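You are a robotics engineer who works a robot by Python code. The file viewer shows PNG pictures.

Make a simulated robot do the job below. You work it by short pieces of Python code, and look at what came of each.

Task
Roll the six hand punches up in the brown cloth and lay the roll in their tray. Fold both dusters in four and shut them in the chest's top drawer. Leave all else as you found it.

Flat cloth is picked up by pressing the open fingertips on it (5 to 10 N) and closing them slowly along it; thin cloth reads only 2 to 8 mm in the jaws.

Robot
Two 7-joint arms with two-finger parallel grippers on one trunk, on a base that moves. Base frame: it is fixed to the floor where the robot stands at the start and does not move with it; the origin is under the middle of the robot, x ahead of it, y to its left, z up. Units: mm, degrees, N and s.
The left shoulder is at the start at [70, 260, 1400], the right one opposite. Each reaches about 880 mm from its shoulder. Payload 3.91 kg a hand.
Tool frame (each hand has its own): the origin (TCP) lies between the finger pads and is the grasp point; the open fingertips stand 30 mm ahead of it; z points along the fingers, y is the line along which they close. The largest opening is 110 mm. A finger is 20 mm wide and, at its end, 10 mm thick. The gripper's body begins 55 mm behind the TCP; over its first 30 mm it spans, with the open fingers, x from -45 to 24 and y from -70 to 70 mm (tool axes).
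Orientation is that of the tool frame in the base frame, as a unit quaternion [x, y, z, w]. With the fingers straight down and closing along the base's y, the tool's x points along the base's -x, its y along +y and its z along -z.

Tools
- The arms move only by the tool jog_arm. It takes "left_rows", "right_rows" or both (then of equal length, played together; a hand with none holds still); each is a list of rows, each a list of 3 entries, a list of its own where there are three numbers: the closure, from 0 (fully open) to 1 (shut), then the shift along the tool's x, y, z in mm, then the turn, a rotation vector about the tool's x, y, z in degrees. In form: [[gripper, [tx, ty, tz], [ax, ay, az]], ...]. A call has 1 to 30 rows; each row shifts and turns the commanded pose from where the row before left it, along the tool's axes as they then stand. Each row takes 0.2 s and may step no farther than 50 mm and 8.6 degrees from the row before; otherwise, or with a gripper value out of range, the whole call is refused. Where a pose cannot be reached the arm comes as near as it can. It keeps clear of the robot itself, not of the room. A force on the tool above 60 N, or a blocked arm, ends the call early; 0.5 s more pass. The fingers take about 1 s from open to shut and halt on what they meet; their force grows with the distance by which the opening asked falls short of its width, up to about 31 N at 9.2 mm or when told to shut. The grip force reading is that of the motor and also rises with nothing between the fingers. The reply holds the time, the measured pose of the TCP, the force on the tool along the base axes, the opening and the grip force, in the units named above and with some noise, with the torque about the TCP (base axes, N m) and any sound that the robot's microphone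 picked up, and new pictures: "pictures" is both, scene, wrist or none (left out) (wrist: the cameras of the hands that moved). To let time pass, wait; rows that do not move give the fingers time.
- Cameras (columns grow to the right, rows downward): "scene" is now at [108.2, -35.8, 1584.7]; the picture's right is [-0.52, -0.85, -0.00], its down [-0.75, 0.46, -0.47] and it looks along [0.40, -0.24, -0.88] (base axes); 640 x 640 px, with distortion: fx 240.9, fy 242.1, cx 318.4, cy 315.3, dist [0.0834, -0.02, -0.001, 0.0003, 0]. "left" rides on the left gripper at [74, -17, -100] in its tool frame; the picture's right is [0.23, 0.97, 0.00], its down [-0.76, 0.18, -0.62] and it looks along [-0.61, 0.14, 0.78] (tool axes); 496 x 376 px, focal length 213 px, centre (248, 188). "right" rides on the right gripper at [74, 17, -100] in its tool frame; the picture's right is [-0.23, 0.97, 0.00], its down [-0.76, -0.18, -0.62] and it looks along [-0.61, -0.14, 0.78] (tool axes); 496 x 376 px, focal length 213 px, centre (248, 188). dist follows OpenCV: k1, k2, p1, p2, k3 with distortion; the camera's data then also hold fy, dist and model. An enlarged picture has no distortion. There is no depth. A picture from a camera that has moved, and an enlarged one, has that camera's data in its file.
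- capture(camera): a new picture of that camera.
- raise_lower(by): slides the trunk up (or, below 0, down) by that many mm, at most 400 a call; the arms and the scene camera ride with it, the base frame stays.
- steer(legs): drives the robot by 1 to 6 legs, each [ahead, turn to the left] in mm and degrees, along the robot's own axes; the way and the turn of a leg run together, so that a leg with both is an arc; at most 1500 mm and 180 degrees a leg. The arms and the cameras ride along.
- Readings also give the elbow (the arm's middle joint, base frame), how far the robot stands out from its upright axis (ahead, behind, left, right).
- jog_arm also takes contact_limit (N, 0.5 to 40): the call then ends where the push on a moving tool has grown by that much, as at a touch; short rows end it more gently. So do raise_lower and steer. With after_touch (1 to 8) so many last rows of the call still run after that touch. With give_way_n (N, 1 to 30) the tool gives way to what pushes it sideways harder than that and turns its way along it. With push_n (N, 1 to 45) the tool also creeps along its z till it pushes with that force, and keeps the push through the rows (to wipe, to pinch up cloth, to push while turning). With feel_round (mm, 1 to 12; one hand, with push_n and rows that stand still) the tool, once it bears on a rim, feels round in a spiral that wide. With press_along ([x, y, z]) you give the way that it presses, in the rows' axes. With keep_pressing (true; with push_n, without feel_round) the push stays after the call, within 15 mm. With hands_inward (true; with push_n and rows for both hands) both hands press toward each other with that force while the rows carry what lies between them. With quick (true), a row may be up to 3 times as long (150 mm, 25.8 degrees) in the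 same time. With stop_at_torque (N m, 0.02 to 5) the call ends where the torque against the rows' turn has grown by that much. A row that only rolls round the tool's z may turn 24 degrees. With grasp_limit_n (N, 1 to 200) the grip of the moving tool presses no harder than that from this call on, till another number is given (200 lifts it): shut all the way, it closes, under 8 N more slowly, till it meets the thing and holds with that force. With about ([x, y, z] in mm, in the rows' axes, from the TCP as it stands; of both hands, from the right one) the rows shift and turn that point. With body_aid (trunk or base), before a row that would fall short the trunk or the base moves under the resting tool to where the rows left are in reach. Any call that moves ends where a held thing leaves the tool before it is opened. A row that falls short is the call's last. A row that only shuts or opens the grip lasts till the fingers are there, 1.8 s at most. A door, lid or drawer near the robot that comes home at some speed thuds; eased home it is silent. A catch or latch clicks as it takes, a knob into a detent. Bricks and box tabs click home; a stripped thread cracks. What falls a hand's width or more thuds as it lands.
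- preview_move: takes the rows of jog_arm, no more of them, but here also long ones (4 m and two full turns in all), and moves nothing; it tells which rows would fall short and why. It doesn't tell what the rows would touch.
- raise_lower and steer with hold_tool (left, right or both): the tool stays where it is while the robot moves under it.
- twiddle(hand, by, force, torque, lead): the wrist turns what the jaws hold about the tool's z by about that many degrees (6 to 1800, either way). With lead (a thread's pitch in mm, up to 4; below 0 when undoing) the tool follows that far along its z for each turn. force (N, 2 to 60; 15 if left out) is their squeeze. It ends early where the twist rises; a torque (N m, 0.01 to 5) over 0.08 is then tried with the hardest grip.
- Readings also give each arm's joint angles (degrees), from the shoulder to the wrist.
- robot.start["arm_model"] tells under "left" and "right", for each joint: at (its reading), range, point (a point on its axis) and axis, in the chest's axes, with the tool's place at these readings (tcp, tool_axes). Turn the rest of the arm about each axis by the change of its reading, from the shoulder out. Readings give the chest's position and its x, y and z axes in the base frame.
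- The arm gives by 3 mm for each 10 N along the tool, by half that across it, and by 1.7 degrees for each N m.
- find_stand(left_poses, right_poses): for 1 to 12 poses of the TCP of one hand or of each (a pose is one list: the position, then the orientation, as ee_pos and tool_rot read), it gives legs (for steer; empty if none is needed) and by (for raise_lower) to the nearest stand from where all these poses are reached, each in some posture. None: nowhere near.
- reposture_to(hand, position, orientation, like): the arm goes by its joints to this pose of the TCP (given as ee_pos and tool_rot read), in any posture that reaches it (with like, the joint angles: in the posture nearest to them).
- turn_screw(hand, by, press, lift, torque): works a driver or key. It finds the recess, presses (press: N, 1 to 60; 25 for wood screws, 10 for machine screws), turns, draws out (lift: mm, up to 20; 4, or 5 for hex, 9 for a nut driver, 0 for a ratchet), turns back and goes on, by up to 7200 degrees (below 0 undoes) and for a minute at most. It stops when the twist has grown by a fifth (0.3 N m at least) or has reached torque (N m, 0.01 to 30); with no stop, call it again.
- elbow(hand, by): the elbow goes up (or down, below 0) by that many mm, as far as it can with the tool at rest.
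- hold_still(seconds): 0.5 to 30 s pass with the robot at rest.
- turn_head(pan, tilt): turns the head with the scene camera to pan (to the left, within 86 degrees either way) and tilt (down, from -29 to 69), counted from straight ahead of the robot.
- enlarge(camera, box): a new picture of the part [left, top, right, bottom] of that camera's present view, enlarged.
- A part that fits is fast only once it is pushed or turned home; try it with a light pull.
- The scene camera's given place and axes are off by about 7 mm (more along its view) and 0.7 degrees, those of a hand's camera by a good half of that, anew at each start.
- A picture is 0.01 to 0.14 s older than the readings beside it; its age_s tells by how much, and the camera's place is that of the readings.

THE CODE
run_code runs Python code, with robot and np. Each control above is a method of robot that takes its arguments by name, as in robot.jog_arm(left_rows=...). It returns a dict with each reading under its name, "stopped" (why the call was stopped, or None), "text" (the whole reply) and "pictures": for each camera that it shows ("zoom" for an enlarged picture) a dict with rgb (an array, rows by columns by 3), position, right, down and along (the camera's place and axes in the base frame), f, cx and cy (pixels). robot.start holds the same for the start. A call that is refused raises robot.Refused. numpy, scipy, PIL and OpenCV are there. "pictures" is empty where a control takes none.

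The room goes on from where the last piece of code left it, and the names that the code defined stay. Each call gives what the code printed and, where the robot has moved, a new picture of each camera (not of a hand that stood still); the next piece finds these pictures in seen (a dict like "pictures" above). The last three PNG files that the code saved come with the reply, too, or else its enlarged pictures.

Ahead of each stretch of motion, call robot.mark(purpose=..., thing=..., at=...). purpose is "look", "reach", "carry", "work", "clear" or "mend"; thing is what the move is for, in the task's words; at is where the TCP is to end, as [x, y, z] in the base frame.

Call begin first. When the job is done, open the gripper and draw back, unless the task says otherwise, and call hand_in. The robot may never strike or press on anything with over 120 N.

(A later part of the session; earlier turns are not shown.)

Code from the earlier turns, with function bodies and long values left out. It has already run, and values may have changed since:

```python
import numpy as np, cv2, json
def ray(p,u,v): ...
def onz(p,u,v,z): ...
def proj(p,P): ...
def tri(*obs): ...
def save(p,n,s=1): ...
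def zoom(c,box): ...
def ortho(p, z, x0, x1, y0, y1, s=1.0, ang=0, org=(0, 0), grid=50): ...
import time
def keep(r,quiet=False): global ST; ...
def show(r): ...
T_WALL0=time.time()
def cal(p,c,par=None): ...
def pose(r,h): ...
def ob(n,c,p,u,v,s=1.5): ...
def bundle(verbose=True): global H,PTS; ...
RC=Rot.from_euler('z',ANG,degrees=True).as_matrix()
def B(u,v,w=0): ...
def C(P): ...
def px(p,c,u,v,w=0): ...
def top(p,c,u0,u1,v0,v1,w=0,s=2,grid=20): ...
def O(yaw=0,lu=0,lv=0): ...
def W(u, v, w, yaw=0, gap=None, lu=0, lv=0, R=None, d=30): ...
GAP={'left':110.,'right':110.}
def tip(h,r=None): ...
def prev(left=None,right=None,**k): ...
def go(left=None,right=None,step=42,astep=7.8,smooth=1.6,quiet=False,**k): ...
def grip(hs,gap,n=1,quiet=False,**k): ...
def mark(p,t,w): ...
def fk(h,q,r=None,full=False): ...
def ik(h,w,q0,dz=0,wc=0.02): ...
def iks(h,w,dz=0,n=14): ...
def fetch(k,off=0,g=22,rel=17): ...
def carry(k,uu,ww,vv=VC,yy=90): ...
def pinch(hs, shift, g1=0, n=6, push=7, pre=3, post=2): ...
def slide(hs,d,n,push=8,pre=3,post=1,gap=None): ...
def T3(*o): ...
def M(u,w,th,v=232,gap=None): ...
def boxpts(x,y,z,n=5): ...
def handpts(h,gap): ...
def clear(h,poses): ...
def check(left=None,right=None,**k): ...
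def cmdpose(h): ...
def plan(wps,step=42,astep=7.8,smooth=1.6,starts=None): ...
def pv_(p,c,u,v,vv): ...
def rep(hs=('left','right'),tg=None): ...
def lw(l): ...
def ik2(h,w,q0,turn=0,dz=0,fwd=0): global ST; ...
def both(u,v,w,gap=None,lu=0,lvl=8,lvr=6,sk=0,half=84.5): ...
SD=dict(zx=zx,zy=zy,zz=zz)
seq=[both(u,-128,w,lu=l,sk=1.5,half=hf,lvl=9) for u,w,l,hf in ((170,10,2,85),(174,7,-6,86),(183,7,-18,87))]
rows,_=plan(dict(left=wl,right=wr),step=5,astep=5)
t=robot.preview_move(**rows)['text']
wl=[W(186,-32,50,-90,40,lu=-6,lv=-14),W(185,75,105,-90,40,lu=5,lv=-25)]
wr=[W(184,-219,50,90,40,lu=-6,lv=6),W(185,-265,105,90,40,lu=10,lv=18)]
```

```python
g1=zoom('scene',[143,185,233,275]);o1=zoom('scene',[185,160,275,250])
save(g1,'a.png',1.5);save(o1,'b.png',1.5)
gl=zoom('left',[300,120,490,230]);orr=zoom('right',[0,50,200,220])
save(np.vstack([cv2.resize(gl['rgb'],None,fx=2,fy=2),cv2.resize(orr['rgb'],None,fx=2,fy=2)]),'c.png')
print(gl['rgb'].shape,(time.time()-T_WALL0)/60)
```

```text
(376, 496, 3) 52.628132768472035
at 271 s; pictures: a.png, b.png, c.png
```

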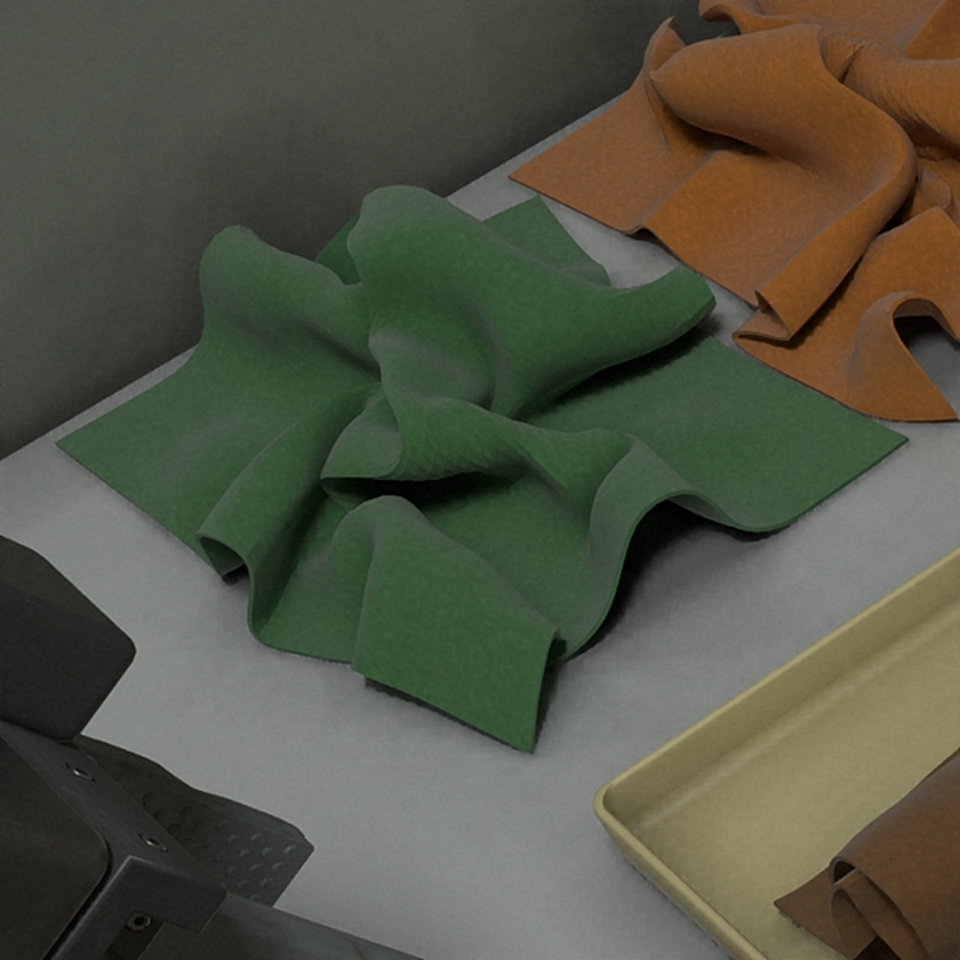

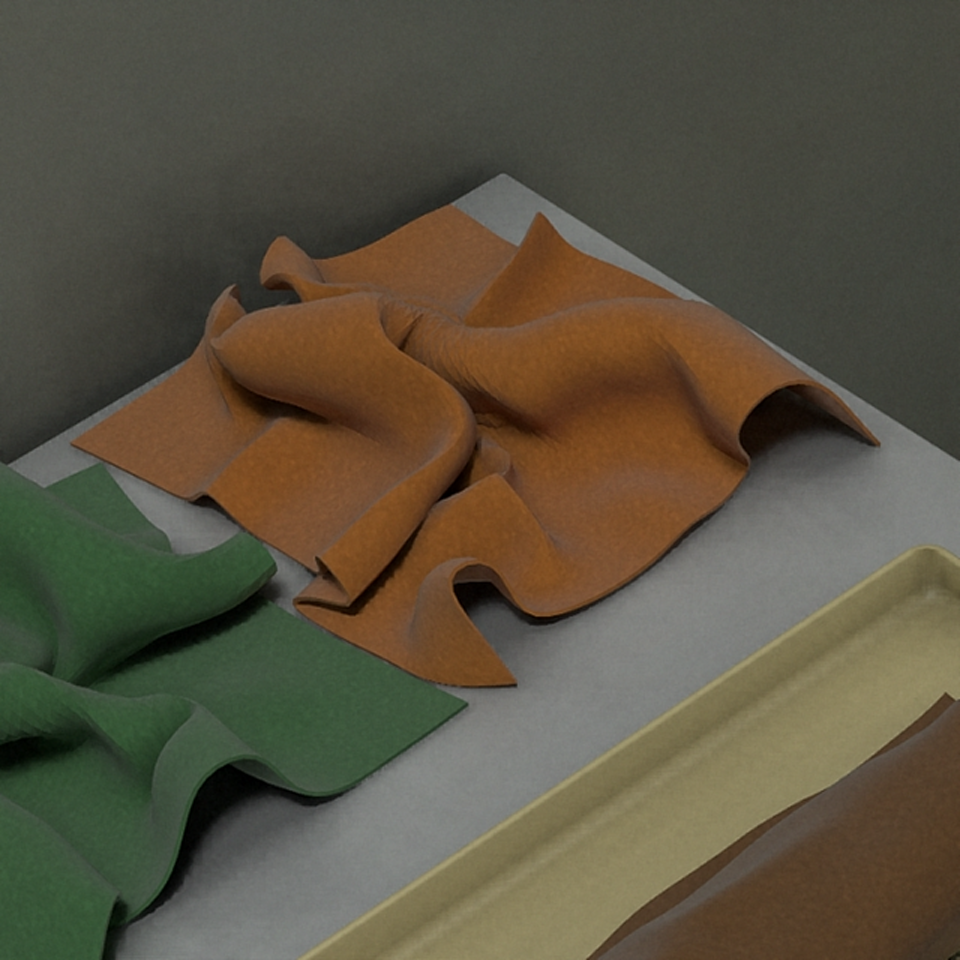

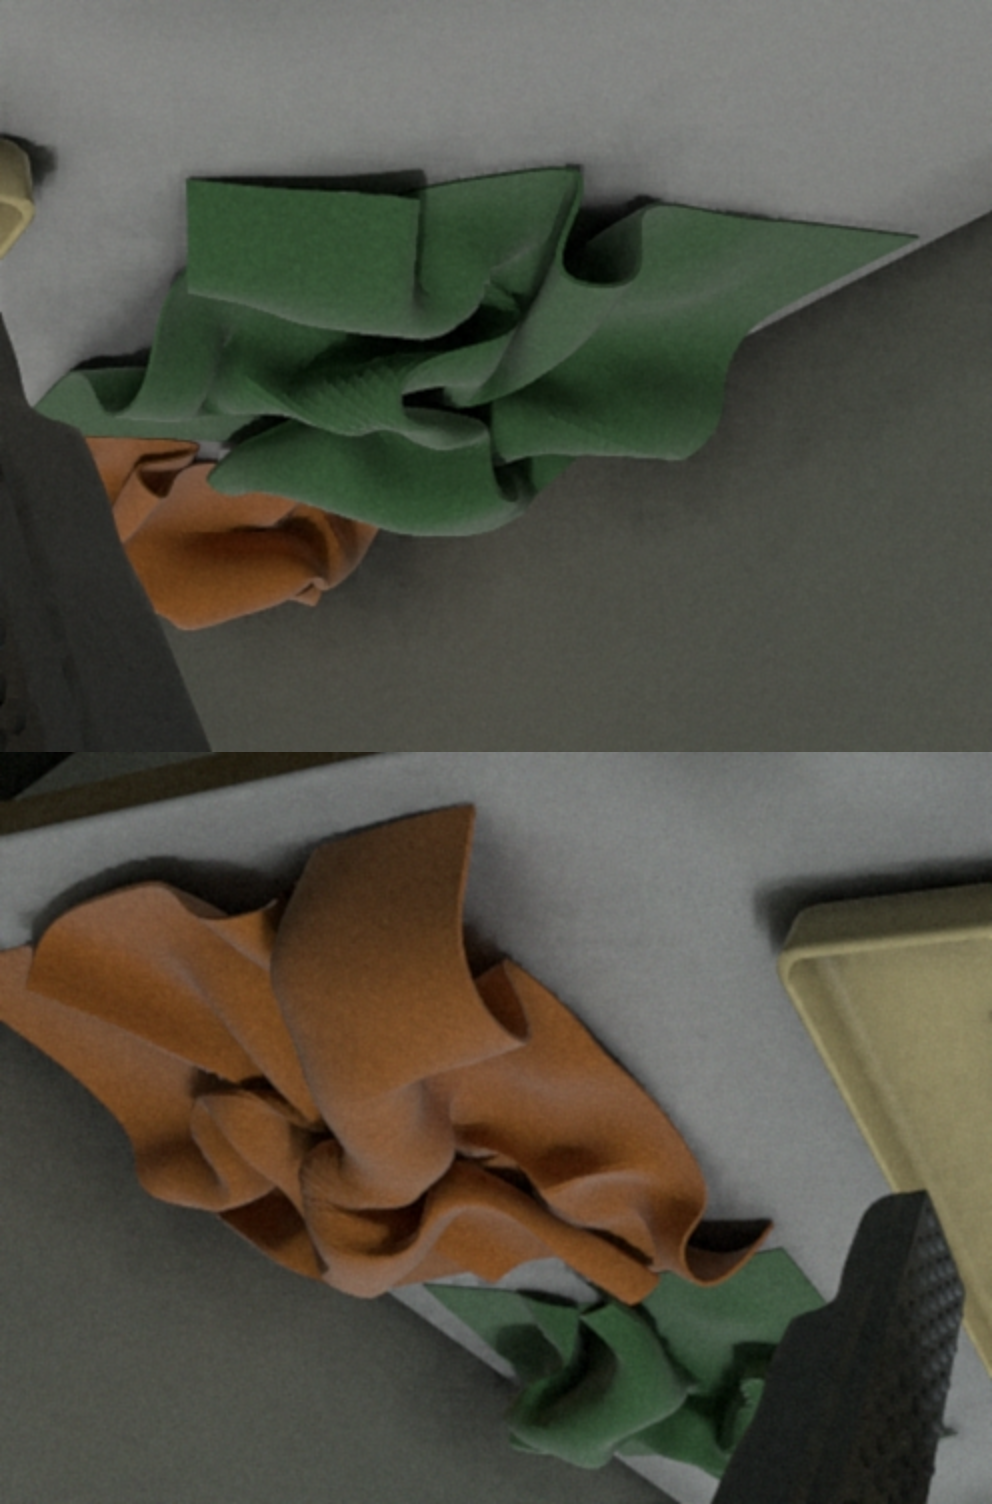

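```python
def G(a,c): return T3(('scene',g1,a[0]/1.5,a[1]/1.5),('left',gl,c[0]/2,c[1]/2))
for n,a,c in (('tip',(531,752),(188,181)),('peak',(556,632),(188,291)),('leftend',(352,665),(418,197)),('ridgefar',(375,520),(418,305)),('NR',(908,439),(32,408)),('FL',(56,443),(920,237)),('foot',(568,658),(180,275)),('lfoot',(260,642),(580,168)),('larch',(198,540),(630,280))): print(n,G(a,c))
def Oo(b,c): return T3(('scene',o1,b[0]/1.5,b[1]/1.5),('right',orr,c[0]/2,(c[1]-752)/2))
for n,b,c in (('NR',(880,444),(474,804)),('Rcrown',(795,384),(522,1043)),('Rfoot',(750,462),(506,958)),('Lfoot',(545,614),(706,1195)),('Lcrown',(470,563),(700,1282)),('NL',(516,685),(772,1221))): print(n,Oo(b,c))
save(top(g1,'scene',290,540,-160,50,0,4,10),'a.png');save(top(SD['zy'],'left',290,540,-160,50,15,4,10),'b.png')
```

```text
tip (array([320.5,  -1.7,  -3.5]), [0.2, 0.2])
peak (array([334.1, -27.3,  11.5]), [0.4, 0.4])
leftend (array([372.6,  14. ,   5. ]), [0.8, 0.8])
ridgefar (array([399.6, -18. ,  14. ]), [2.8, 2.8])
NR (array([ 350.3, -148.5,  -16. ]), [1.4, 1.4])
FL (array([527.9,  19.8,  -6. ]), [0.4, 0.4])
foot (array([330.6, -25.6,   7. ]), [0.6, 0.6])
lfoot (array([412.9,  23.9,  -4.8]), [0.3, 0.3])
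larch (array([419.9,  19.9,  25.1]), [0.5, 0.5])
NR (array([ 329.4, -298.3,   -2.3]), [0.5, 0.5])
Rcrown (array([ 321.3, -267.4,   40. ]), [0.3, 0.3])
Rfoot (array([ 349.9, -264.2,    0.4]), [0.9, 0.9])
Lfoot (array([ 343.6, -178.5,    3.3]), [0.5, 0.5])
Lcrown (array([ 346.8, -163.8,   28. ]), [0.0, 0.0])
NL (array([ 333.5, -157. ,   -2.7]), [0.4, 0.4])
at 271 s; pictures: a.png, b.png
```

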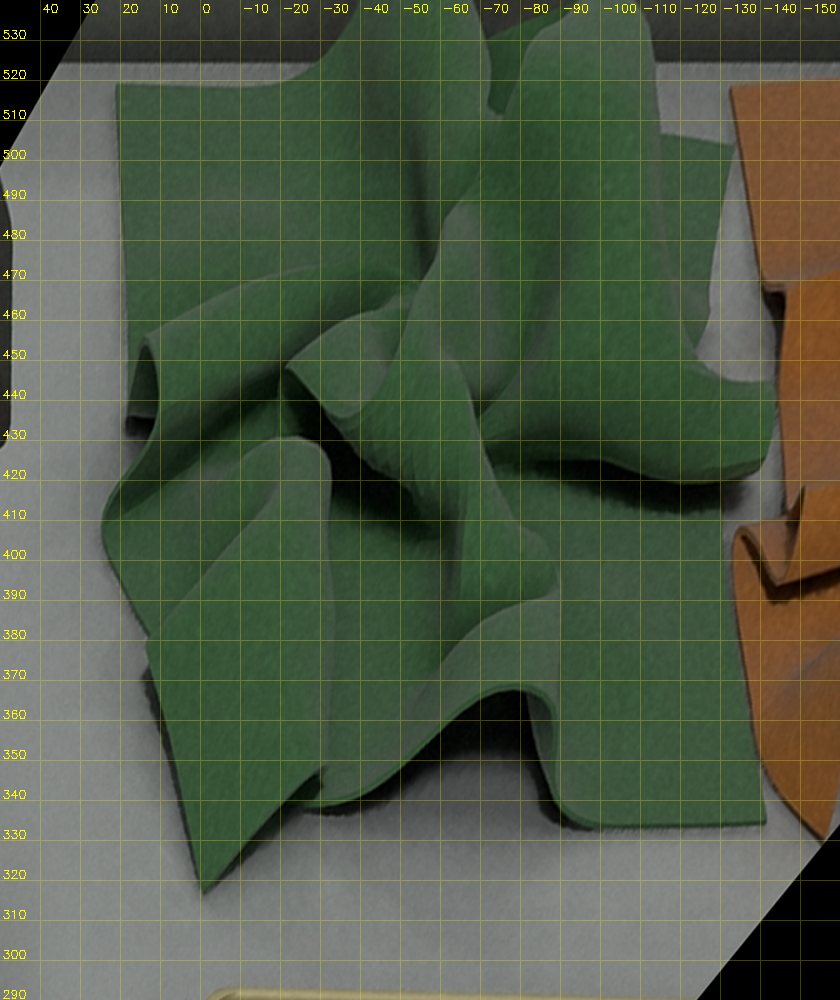

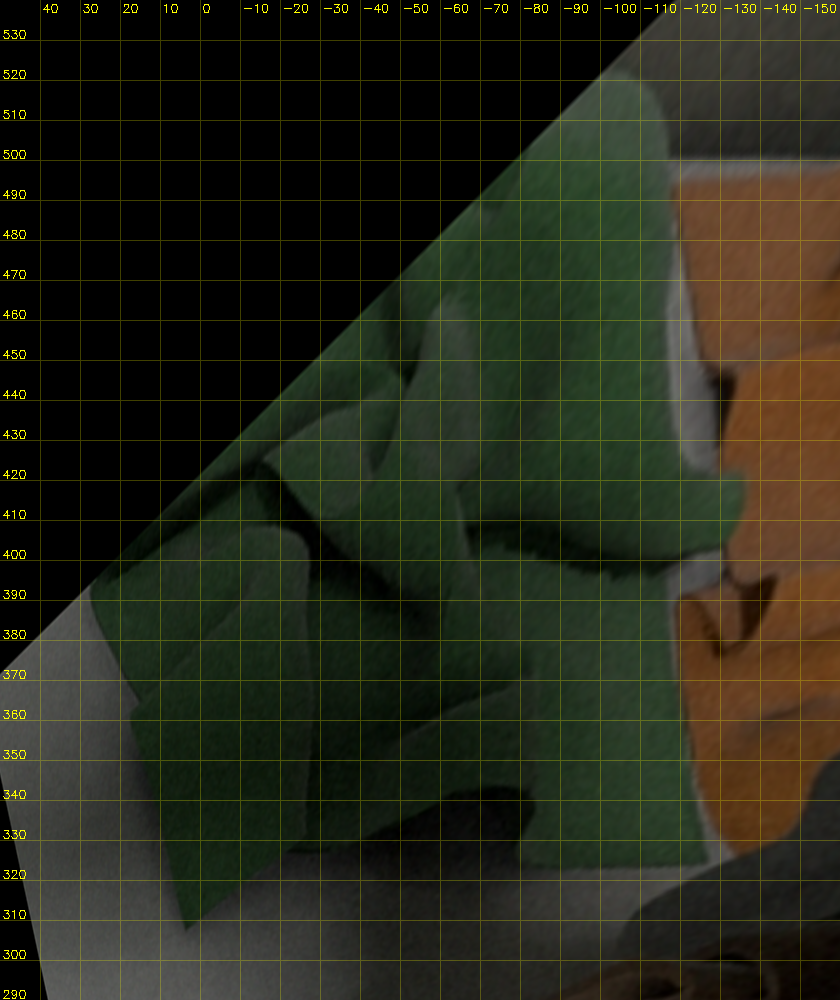

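```python
mark('reach','green duster',W(362,-113,-3,135))
r=keep(robot.steer(legs=[[0,16.5]]),True);rep();print(ST['robot x, y, heading'],C(ST['chest position']))
def Rax(zd,yd):
    z=np.array(zd,float);z/=np.linalg.norm(z);y=np.array(yd,float);y-=z*(y@z);y/=np.linalg.norm(y)
    return RC@np.stack([np.cross(y,z),y,z],1)
def WT(u,v,w,zd,yd,gap=None,d=30): return W(u,v,w,R=Rax(zd,yd),gap=gap,d=d)
def ikseq(h,seq,dz=0,q=None,turn=0):
    q=np.array(ST[h+'_joint angles']) if q is None else q
    for w in seq:
        q,e,m=ik2(h,w,q,turn,dz);print('  ',h,C(w[0]).round(),q.round(),'err',round(e),'margin',round(m))
    return q
for dz in (0,-50):
    print(dz);ikseq('right',[W(330,-110,50,120),W(362,-113,-3,135),W(362,-113,-3,135,lu=8,lv=-8),W(280,-40,200,115,lu=15,lv=10),W(170,120,330,90,lu=20,lv=15)],dz)
for yw in (35,50):
    c,s=np.cos(np.radians(yw)),np.sin(np.radians(yw))
    for sg in (1,-1):
        print(yw,sg);ikseq('left',[W(50,260,80,-90,lv=-40),WT(-90,160,0,(c,-s,-0.6),(0,0,sg)),WT(-8,55,-100,(c,-s,-0.2),(0,0,sg),d=5),WT(-120,55,-100,(c,-s,-0.2),(0,0,sg),d=5),WT(-240,55,-100,(c,-s,-0.2),(0,0,sg),d=5)])
```

```text
t 273.1 stopped: None []
  left tip [195.  236.  102.6]  F [-0.1  0.4  0.2] gap 40.2 gf 0.0 elb [ 57. 567. 407.] q [ 100.   23. -102.  102.  -55.    1.   95.]
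  right tip [288.7 -98.1 103.8]  F [ 0.4 -0.3 -0.4] gap 40.2 gf 0.1 elb [  25. -249.  418.] q [ 104.   32. -117.   65.  -61.   32.   22.]
[98.2, -6.9, -11.1] [-370.8  189.9  349.6]
0
   right [ 330. -110.   80.] [  98.    7. -142.   35.  -63.   45.    5.] err 0 margin 5
   right [ 362. -113.   27.] [  89.    4. -147.   22.  -54.   49.   -8.] err 14 margin 0
   right [ 358. -109.   26.] [  90.    4. -139.   27.  -60.   31.   -9.] err 0 margin 8
   right [272. -45. 229.] [ 117.   29. -116.   84.  -63.   19.   32.] err 0 margin 21
   right [160. 112. 357.] [ 134.   20. -106.  105.  -60.   21.   89.] err 0 margin 24
-50
   right [ 330. -110.   80.] [ 104.    7. -145.   38.  -64.   49.    6.] err 0 margin 2
   right [ 362. -113.   27.] [  94.    4. -147.   24.  -58.   51.  -10.] err 13 margin 0
   right [ 358. -109.   26.] [  96.    5. -136.   31.  -65.   30.  -11.] err 0 margin 11
   right [272. -45. 229.] [ 123.   27. -119.   82.  -64.   25.   32.] err 0 margin 20
   right [160. 112. 357.] [ 140.   19. -107.   99.  -61.   29.   86.] err 0 margin 23
35 1
   left [ 50. 279. 103.] [ 83.  42. -90. 127. -50.  -2.  82.] err 0 margin 17
   left [-111.  175.   15.] [  39.   10. -100.  140.  -57. -114.   36.] err 0 margin 1
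   left [-12.  58. -99.] [  53.  -23. -137.   85.  -84. -111.  114.] err 9 margin 0
   left [-124.   58.  -99.] [  48.  -23. -139.   97.  -59. -115.   85.] err 15 margin 0
   left [-244.   58.  -99.] [  38.  -23. -137.  103.  -55. -115.   72.] err 52 margin 0
35 -1
   left [ 50. 279. 103.] [ 83.  42. -90. 127. -50.  -2.  82.] err 0 margin 17
   left [-111.  175.   15.] [-29.  -0. -62. 140.  51. -46.  37.] err 0 margin 4
   left [-12.  58. -99.] [ -1.   2. -72.  92.  38. -11.  90.] err 0 margin 25
   left [-124.   58.  -99.] [-15.   2. -75.  96.  42.  -2.  79.] err 0 margin 25
   left [-244.   58.  -99.] [-28.   3. -80.  93.  45.  11.  74.] err 0 margin 26
50 1
   left [ 50. 279. 103.] [ 83.  42. -90. 127. -50.  -2.  82.] err 0 margin 17
   left [-107.  180.   15.] [  57.    7. -114.  143.  -63. -102.   54.] err 0 margin 1
   left [-11.  59. -99.] [  58.  -23. -145.   92.  -84. -115.  118.] err 35 margin 0
   left [-123.   59.  -99.] [  50.  -23. -140.   99.  -84. -115.  105.] err 18 margin 0
   left [-243.   59.  -99.] [  39.  -23. -138.  106.  -73. -115.   83.] err 42 margin 0
50 -1
   left [ 50. 279. 103.] [ 83.  42. -90. 127. -50.  -2.  82.] err 0 margin 17
   left [-107.  180.   15.] [-14.  15. -63. 142.  30. -59.  65.] err 0 margin 2
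   left [-11.  59. -99.] [  3.   9. -69.  96.  18. -12.  96.] err 0 margin 32
   left [-123.   59.  -99.] [ -8.  10. -76. 101.  27.  -9.  85.] err 0 margin 33
   left [-243.   59.  -99.] [-20.  11. -83. 101.  34.   1.  76.] err 0 margin 34
at 273 s; pictures: scene, right, left
```

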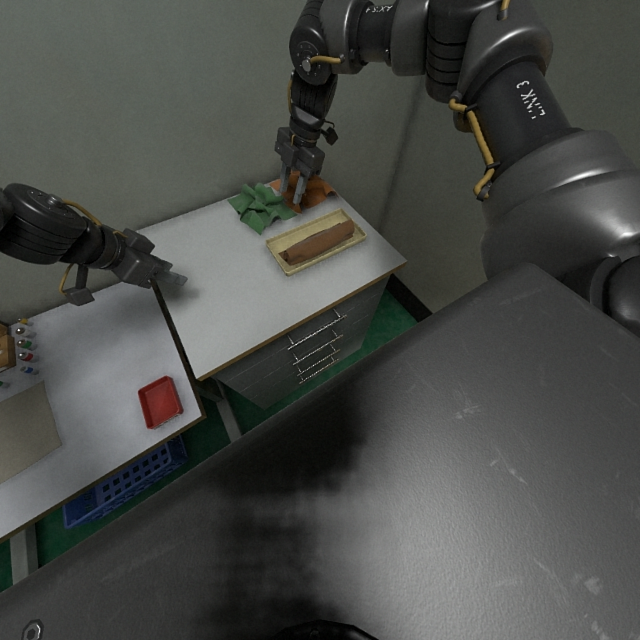

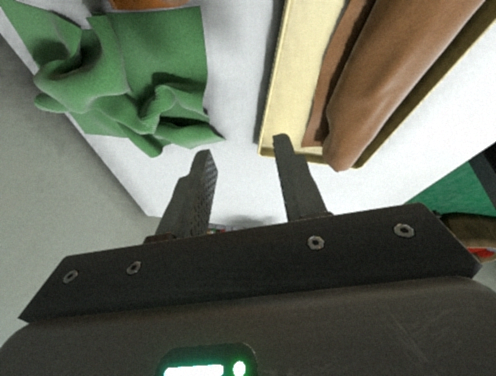

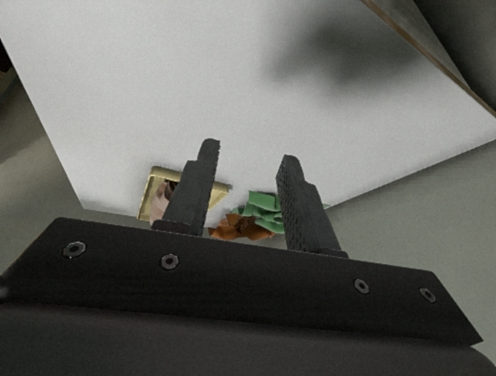

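```python
zz=zoom('right',[90,0,260,130]);print(px(zz,'right',*((np.array([199.5,7])-[90,0])*496/170),-1.5))
def diagR(a,lean):
    # closing line at a degrees from u towards v; lean about it, fingers pointing to its right
    d=np.array([np.cos(np.radians(a)),np.sin(np.radians(a)),0]);n=np.array([d[1],-d[0],0]);l=np.radians(lean)
    return Rax(n*np.sin(l)+np.array([0,0,-np.cos(l)]),-d)
Rg=diagR(35,15)
wr=[W(345,-115,62,R=Rg,gap=44),W(367,-120,25,R=Rg),W(367,-120,2,R=Rg)]
check(None,wr,step=[42,30,12])
```

```text
[ 337.2 -140.1   -1.5]
  right near: {('fin', 'top'): (2, 10)}
10 rows: every row is in reach
at 273 s; pictures: scene, 389_zoom.png
```

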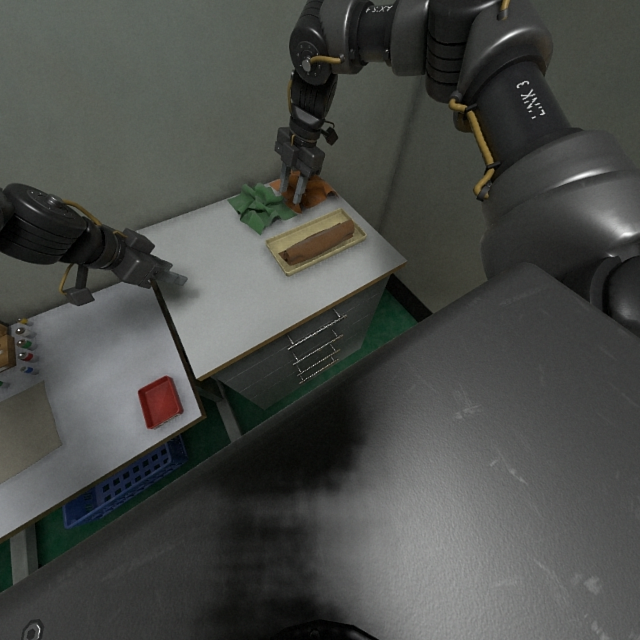

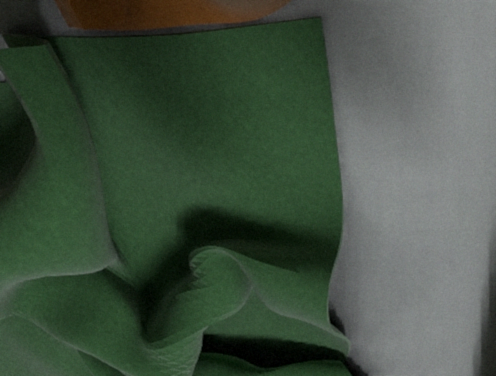

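```python
wr=[W(347,-117,62,R=Rg,gap=44),W(371,-122.5,25,R=Rg),W(371,-122.5,1.5,R=Rg)]
go(right=wr,step=[42,30,12])
pinch(['right'],dict(right=(0,0,0)),n=9,push=9,pre=4,post=3)
zz=zoom('right',[140,50,340,202]);zx=zoom('scene',[225,165,345,265])
```

```text
t 275.6 stopped: None []
  right tip [ 369.  -121.7    1.6]  err [-2.   0.7  0.1] F [-0.6 -0.7  0.5] gap 43.3 gf 0.1 elb [ 73. -49. 304.] q [  87.   -2. -147.   17.  -61.   37.   -1.]
t 276.3 stopped: None [('right hand out of reach, approached as far as the arm can', 'row 2 (row 2: joint 3 at its end (1 is at the shoulder); short by 0.0 mm and 0.0 degrees)')]
  right tip [ 368.  -121.3   -0.8]  F [ 0.4 -0.9  2.4] gap 43.3 gf 0.2 elb [ 73. -49. 303.] q [  87.   -1. -146.   16.  -62.   36.   -2.]
at 276 s; pictures: scene, right, 394_zoom.png, 395_zoom.png
```

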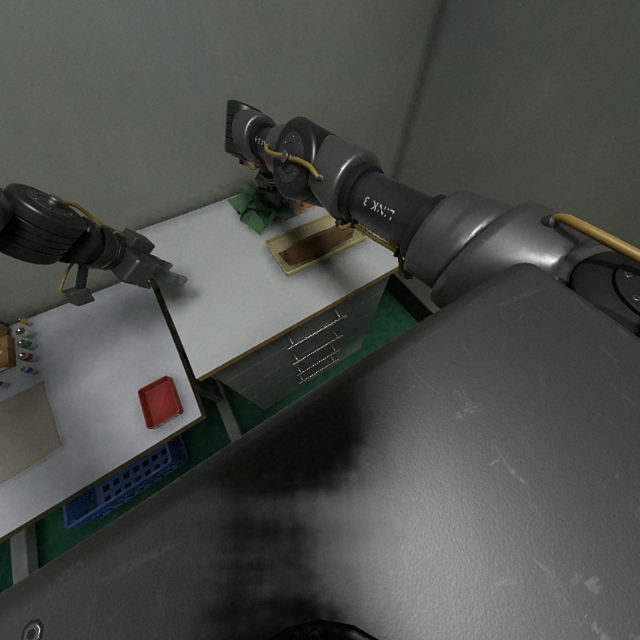

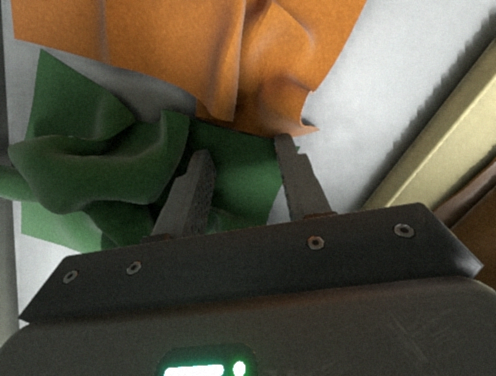

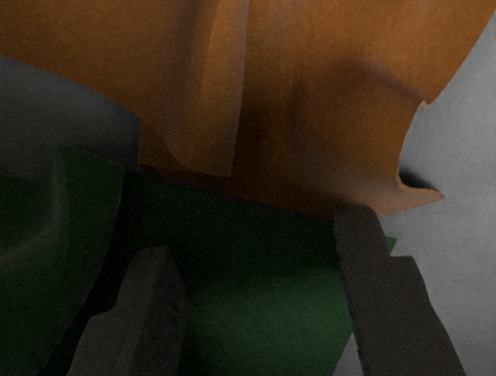

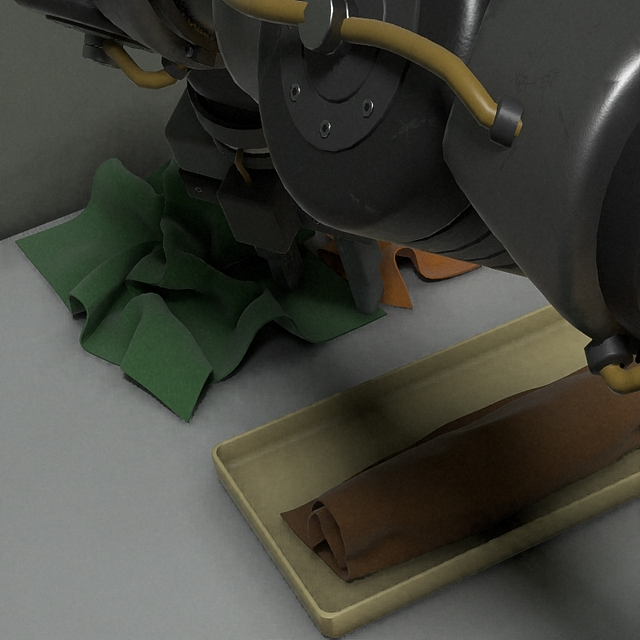

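```python
GAP['right']=44
r=keep(robot.steer(legs=[[35,0]],hold_tool='right'),True);rep(['right']);print(ST['robot x, y, heading'])
if np.linalg.norm(tip('right')[:2]-[370,-122])<5:
    pinch(['right'],dict(right=(0,0,0)),n=9,push=9,pre=4,post=3)
zz=zoom('right',[140,50,340,202]);zx=zoom('scene',[225,175,345,275])
```

```text
t 278.3 stopped: None []
  right tip [ 368.7 -122.9   -1. ]  F [ 1.1 -1.2  5.6] gap 43.3 gf 0.1 elb [ 106. -130.  339.] q [  91.   12. -115.   42.  -72.    4.   -3.]
[133.8, -13.7, -10.9]
t 288.2 stopped: None []
  right tip [ 369.2 -123.3   -1. ]  F [-1.3 -1.2  7.8] gap 4.7 gf 4.7 elb [ 107. -126.  337.] q [  90.   12. -116.   40.  -72.    5.   -4.]
at 288 s; pictures: scene, right, left, 399_zoom.png, 400_zoom.png
```

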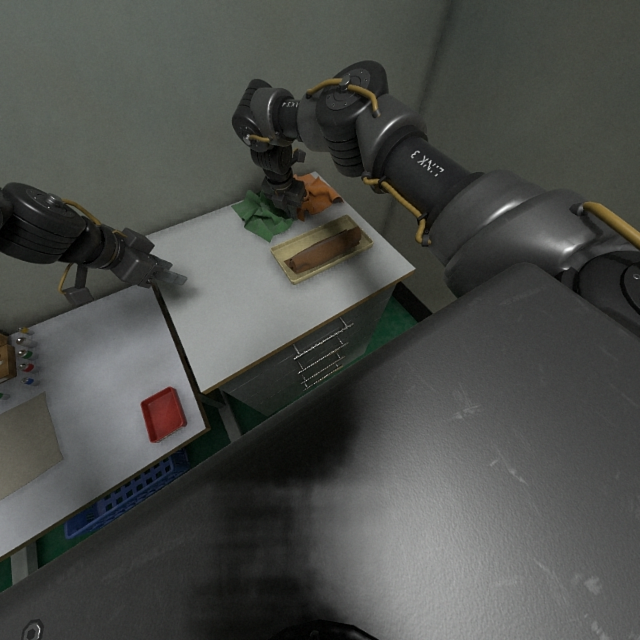

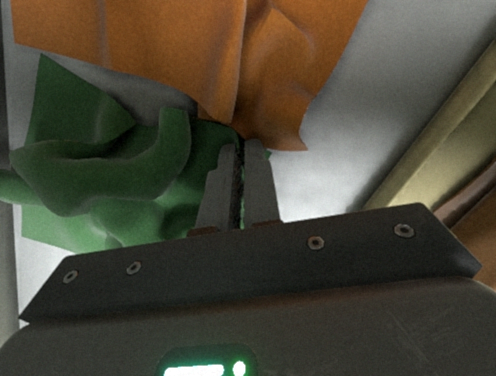

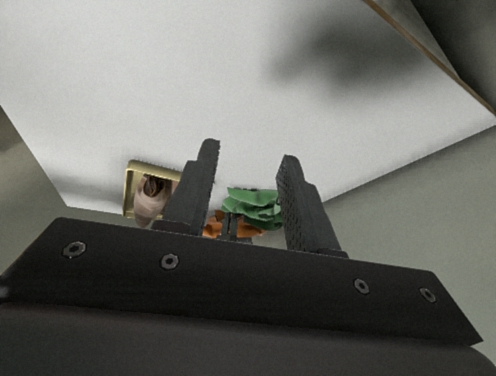

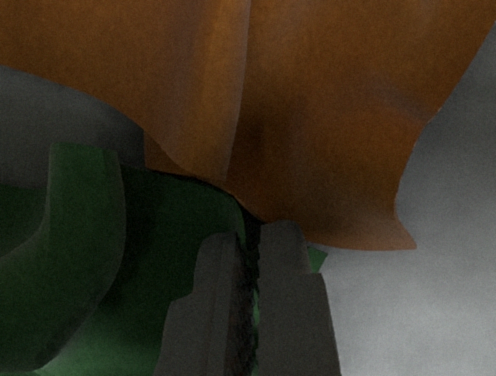

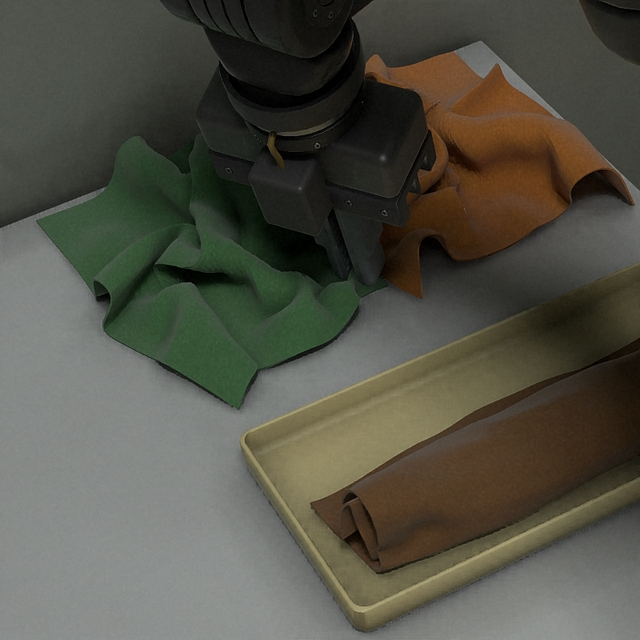

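```python
mark('carry','green duster',W(190,140,320,100))
go(right=[W(366,-118,25,R=Rg),W(362,-100,70,R=Rg)],step=[12,22])
zz=zoom('right',[100,20,380,232]);zx=zoom('scene',[215,155,355,275])
```

```text
t 290.0 stopped: None []
  right tip [ 362.1 -100.9   67.4]  err [ 0.  -0.9 -2.6] F [-0.9 -0.7  0.2] gap 2.3 gf 31.3 elb [ 103. -130.  397.] q [ 100.   12. -119.   52.  -75.    9.    4.]
at 290 s; pictures: scene, right, 403_zoom.png, 404_zoom.png
```

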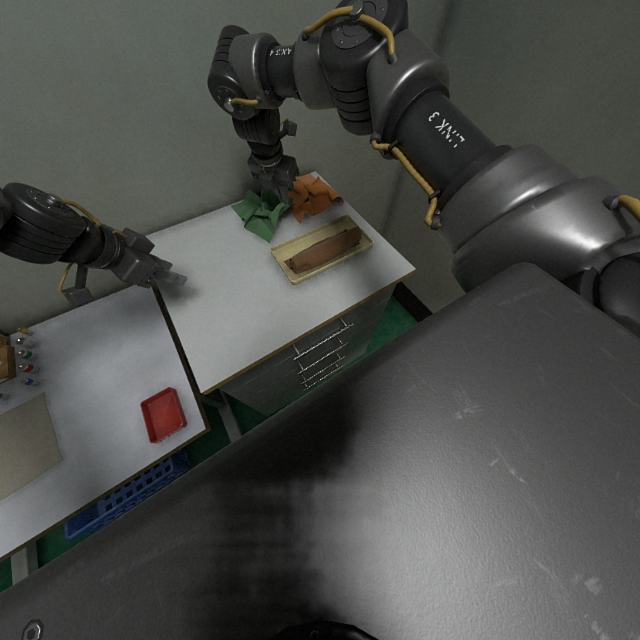

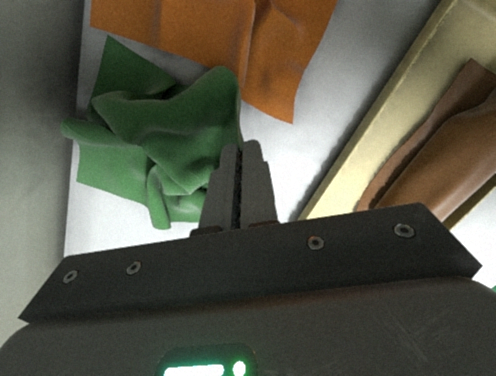

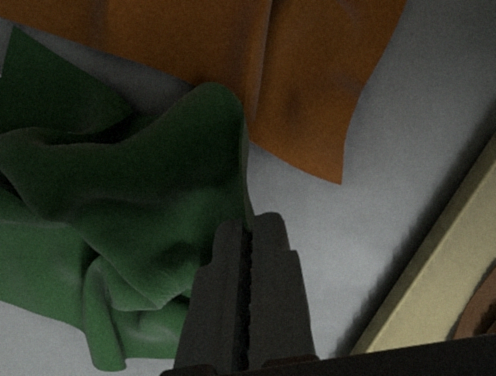

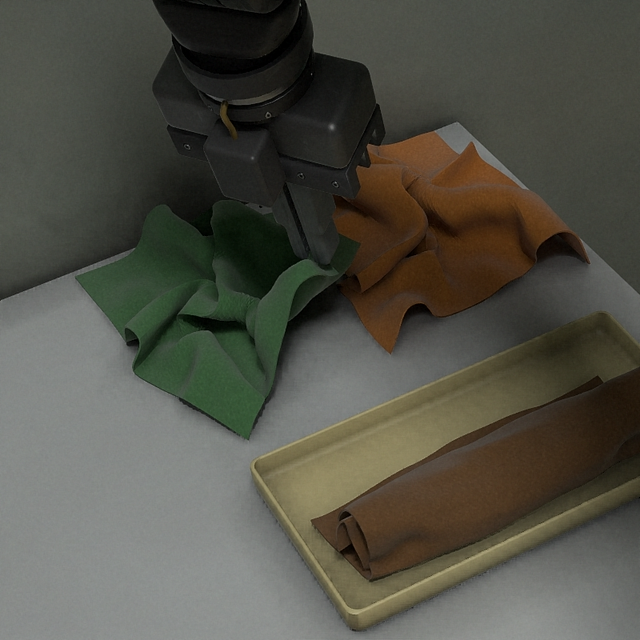

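```python
wr=[W(365,-55,200,120,lu=18,lv=0),W(335,40,320,105,lu=25,lv=15),W(215,120,350,90,lu=22,lv=15)]
wl=[W(220,300,115,-90,50,lv=-45),W(210,350,135,-90,50,lv=-70),W(205,365,150,-90,50,lv=-85)]
check(wl,wr,step=32,smooth=2.5)
go(wl,wr,step=32,smooth=2.5)
r=keep(robot.hold_still(seconds=0.8),True)
zx=zoom('scene',[0,0,330,330]);ly=robot.capture(camera='left')['pictures']['left'];rz=robot.capture(camera='right')['pictures']['right']
```

```text
left near: {}
  right near: {}
17 rows: every row is in reach
t 294.0 stopped: None []
  left tip [205.  365.3 150.3]  err [0.  0.2 0.5] F [0.1 0.2 0.5] gap 49.1 gf 0.1 elb [-43. 746. 264.] q [ 68.  57. -86.  93. -11.  51.  62.]
  right tip [215.6 119.6 350.9]  err [ 0.5 -0.4  0.9] F [-0.2 -1.2 -0.4] gap 2.3 gf 31.3 elb [  12. -175.  583.] q [130.  20. -97. 100. -70.  19.  84.]
at 295 s; pictures: scene, right, left, 409_zoom.png
```

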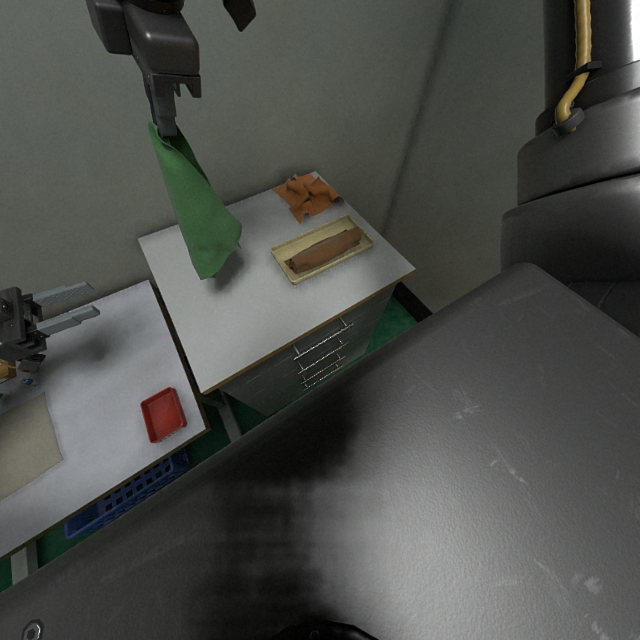

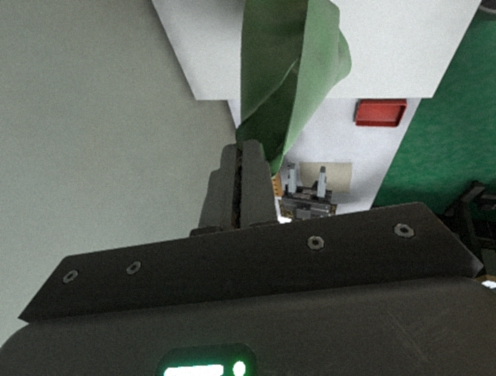

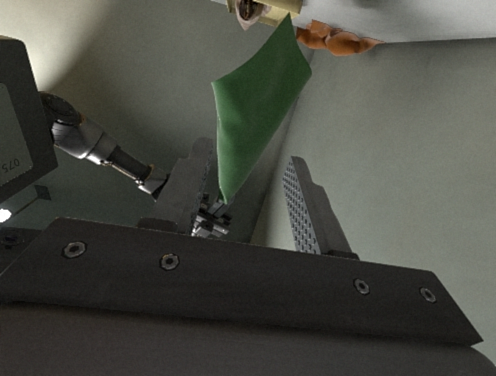

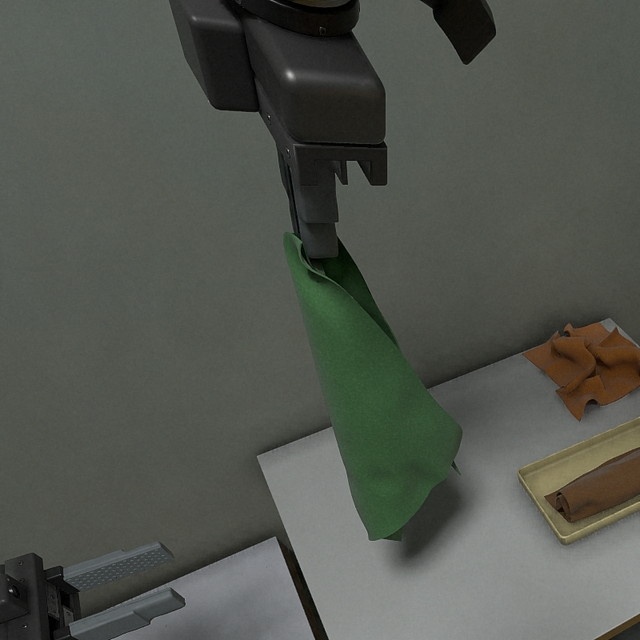

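```python
zx=zoom('scene',[125,115,295,285]);zy=zoom('left',[170,0,350,220]);zz=zoom('right',[215,0,375,190])
save(zx,'a.png',1.4);save(zy,'b.png',2);save(zz,'c.png',2)
```

```text
at 299 s; pictures: a.png, b.png, c.png
```

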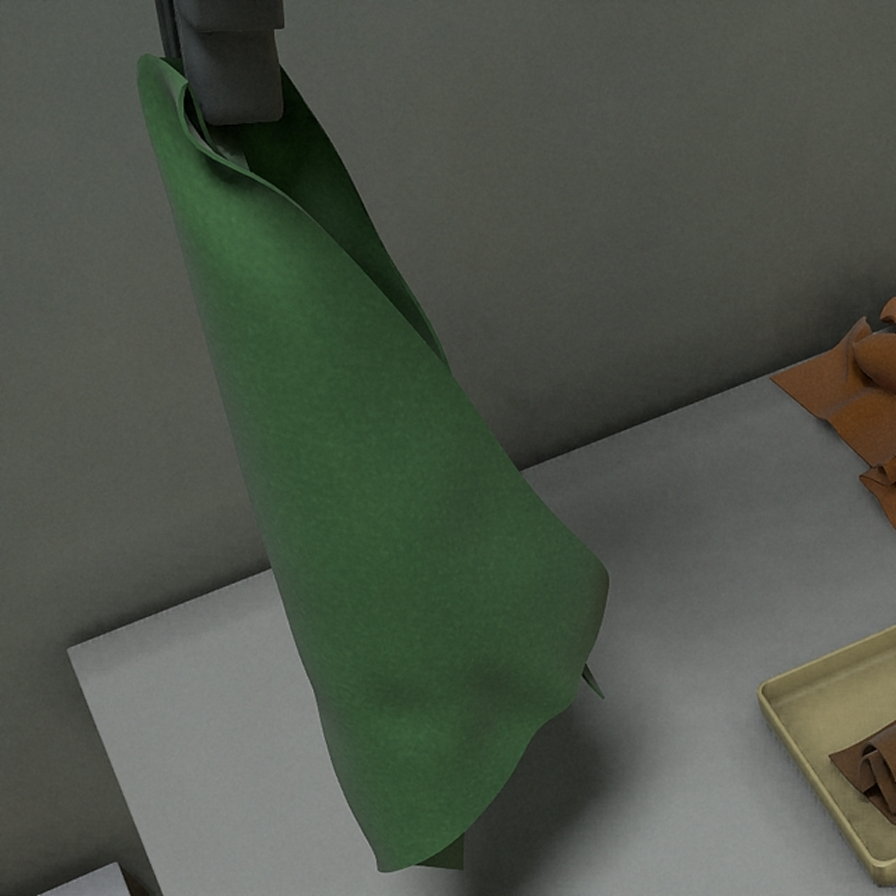

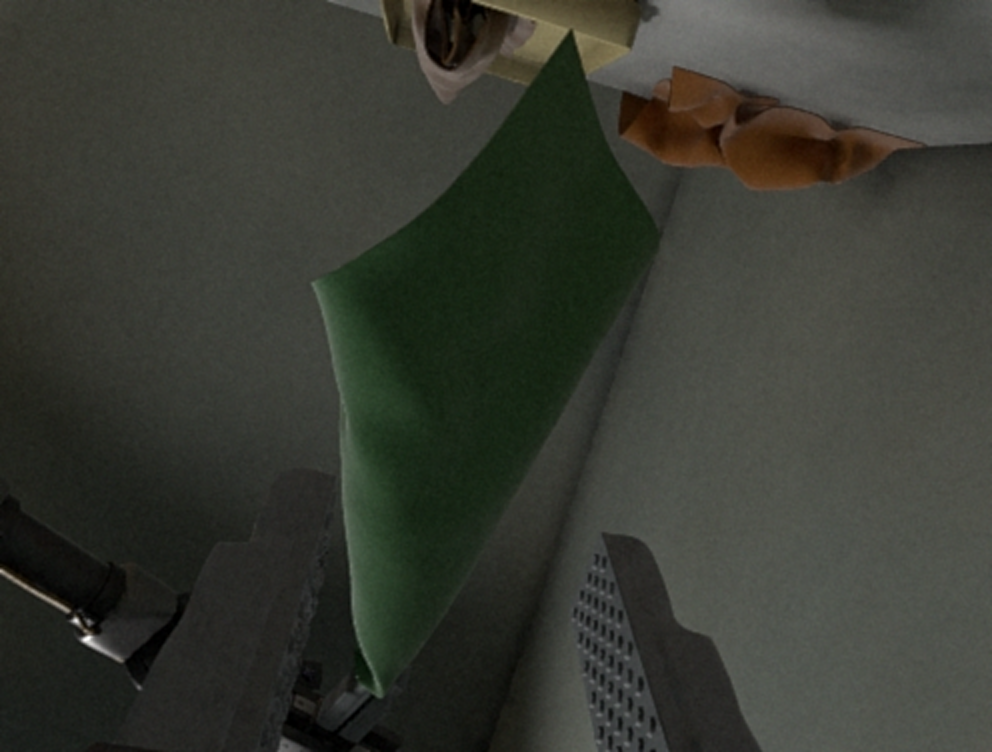

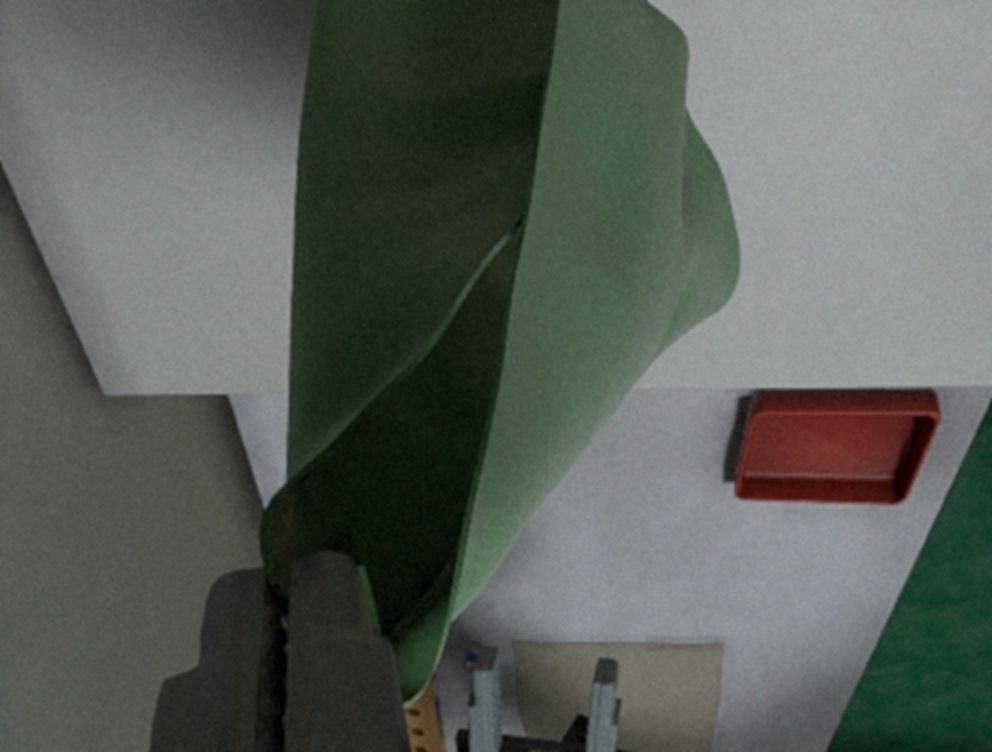

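```python
import inspect, time
print(GAP)
rep('lr') if False else None
s=robot.capture(camera='scene')['pictures']['scene']
l=robot.capture(camera='left')['pictures']['left']
r_=robot.capture(camera='right')['pictures']['right']
save(s,'s.png',1.5); save(l,'l.png',2); save(r_,'r.png',2)
```

```text
{'left': np.float64(50.0), 'right': np.float64(0.0)}
at 299 s; pictures: s.png, l.png, r.png
```

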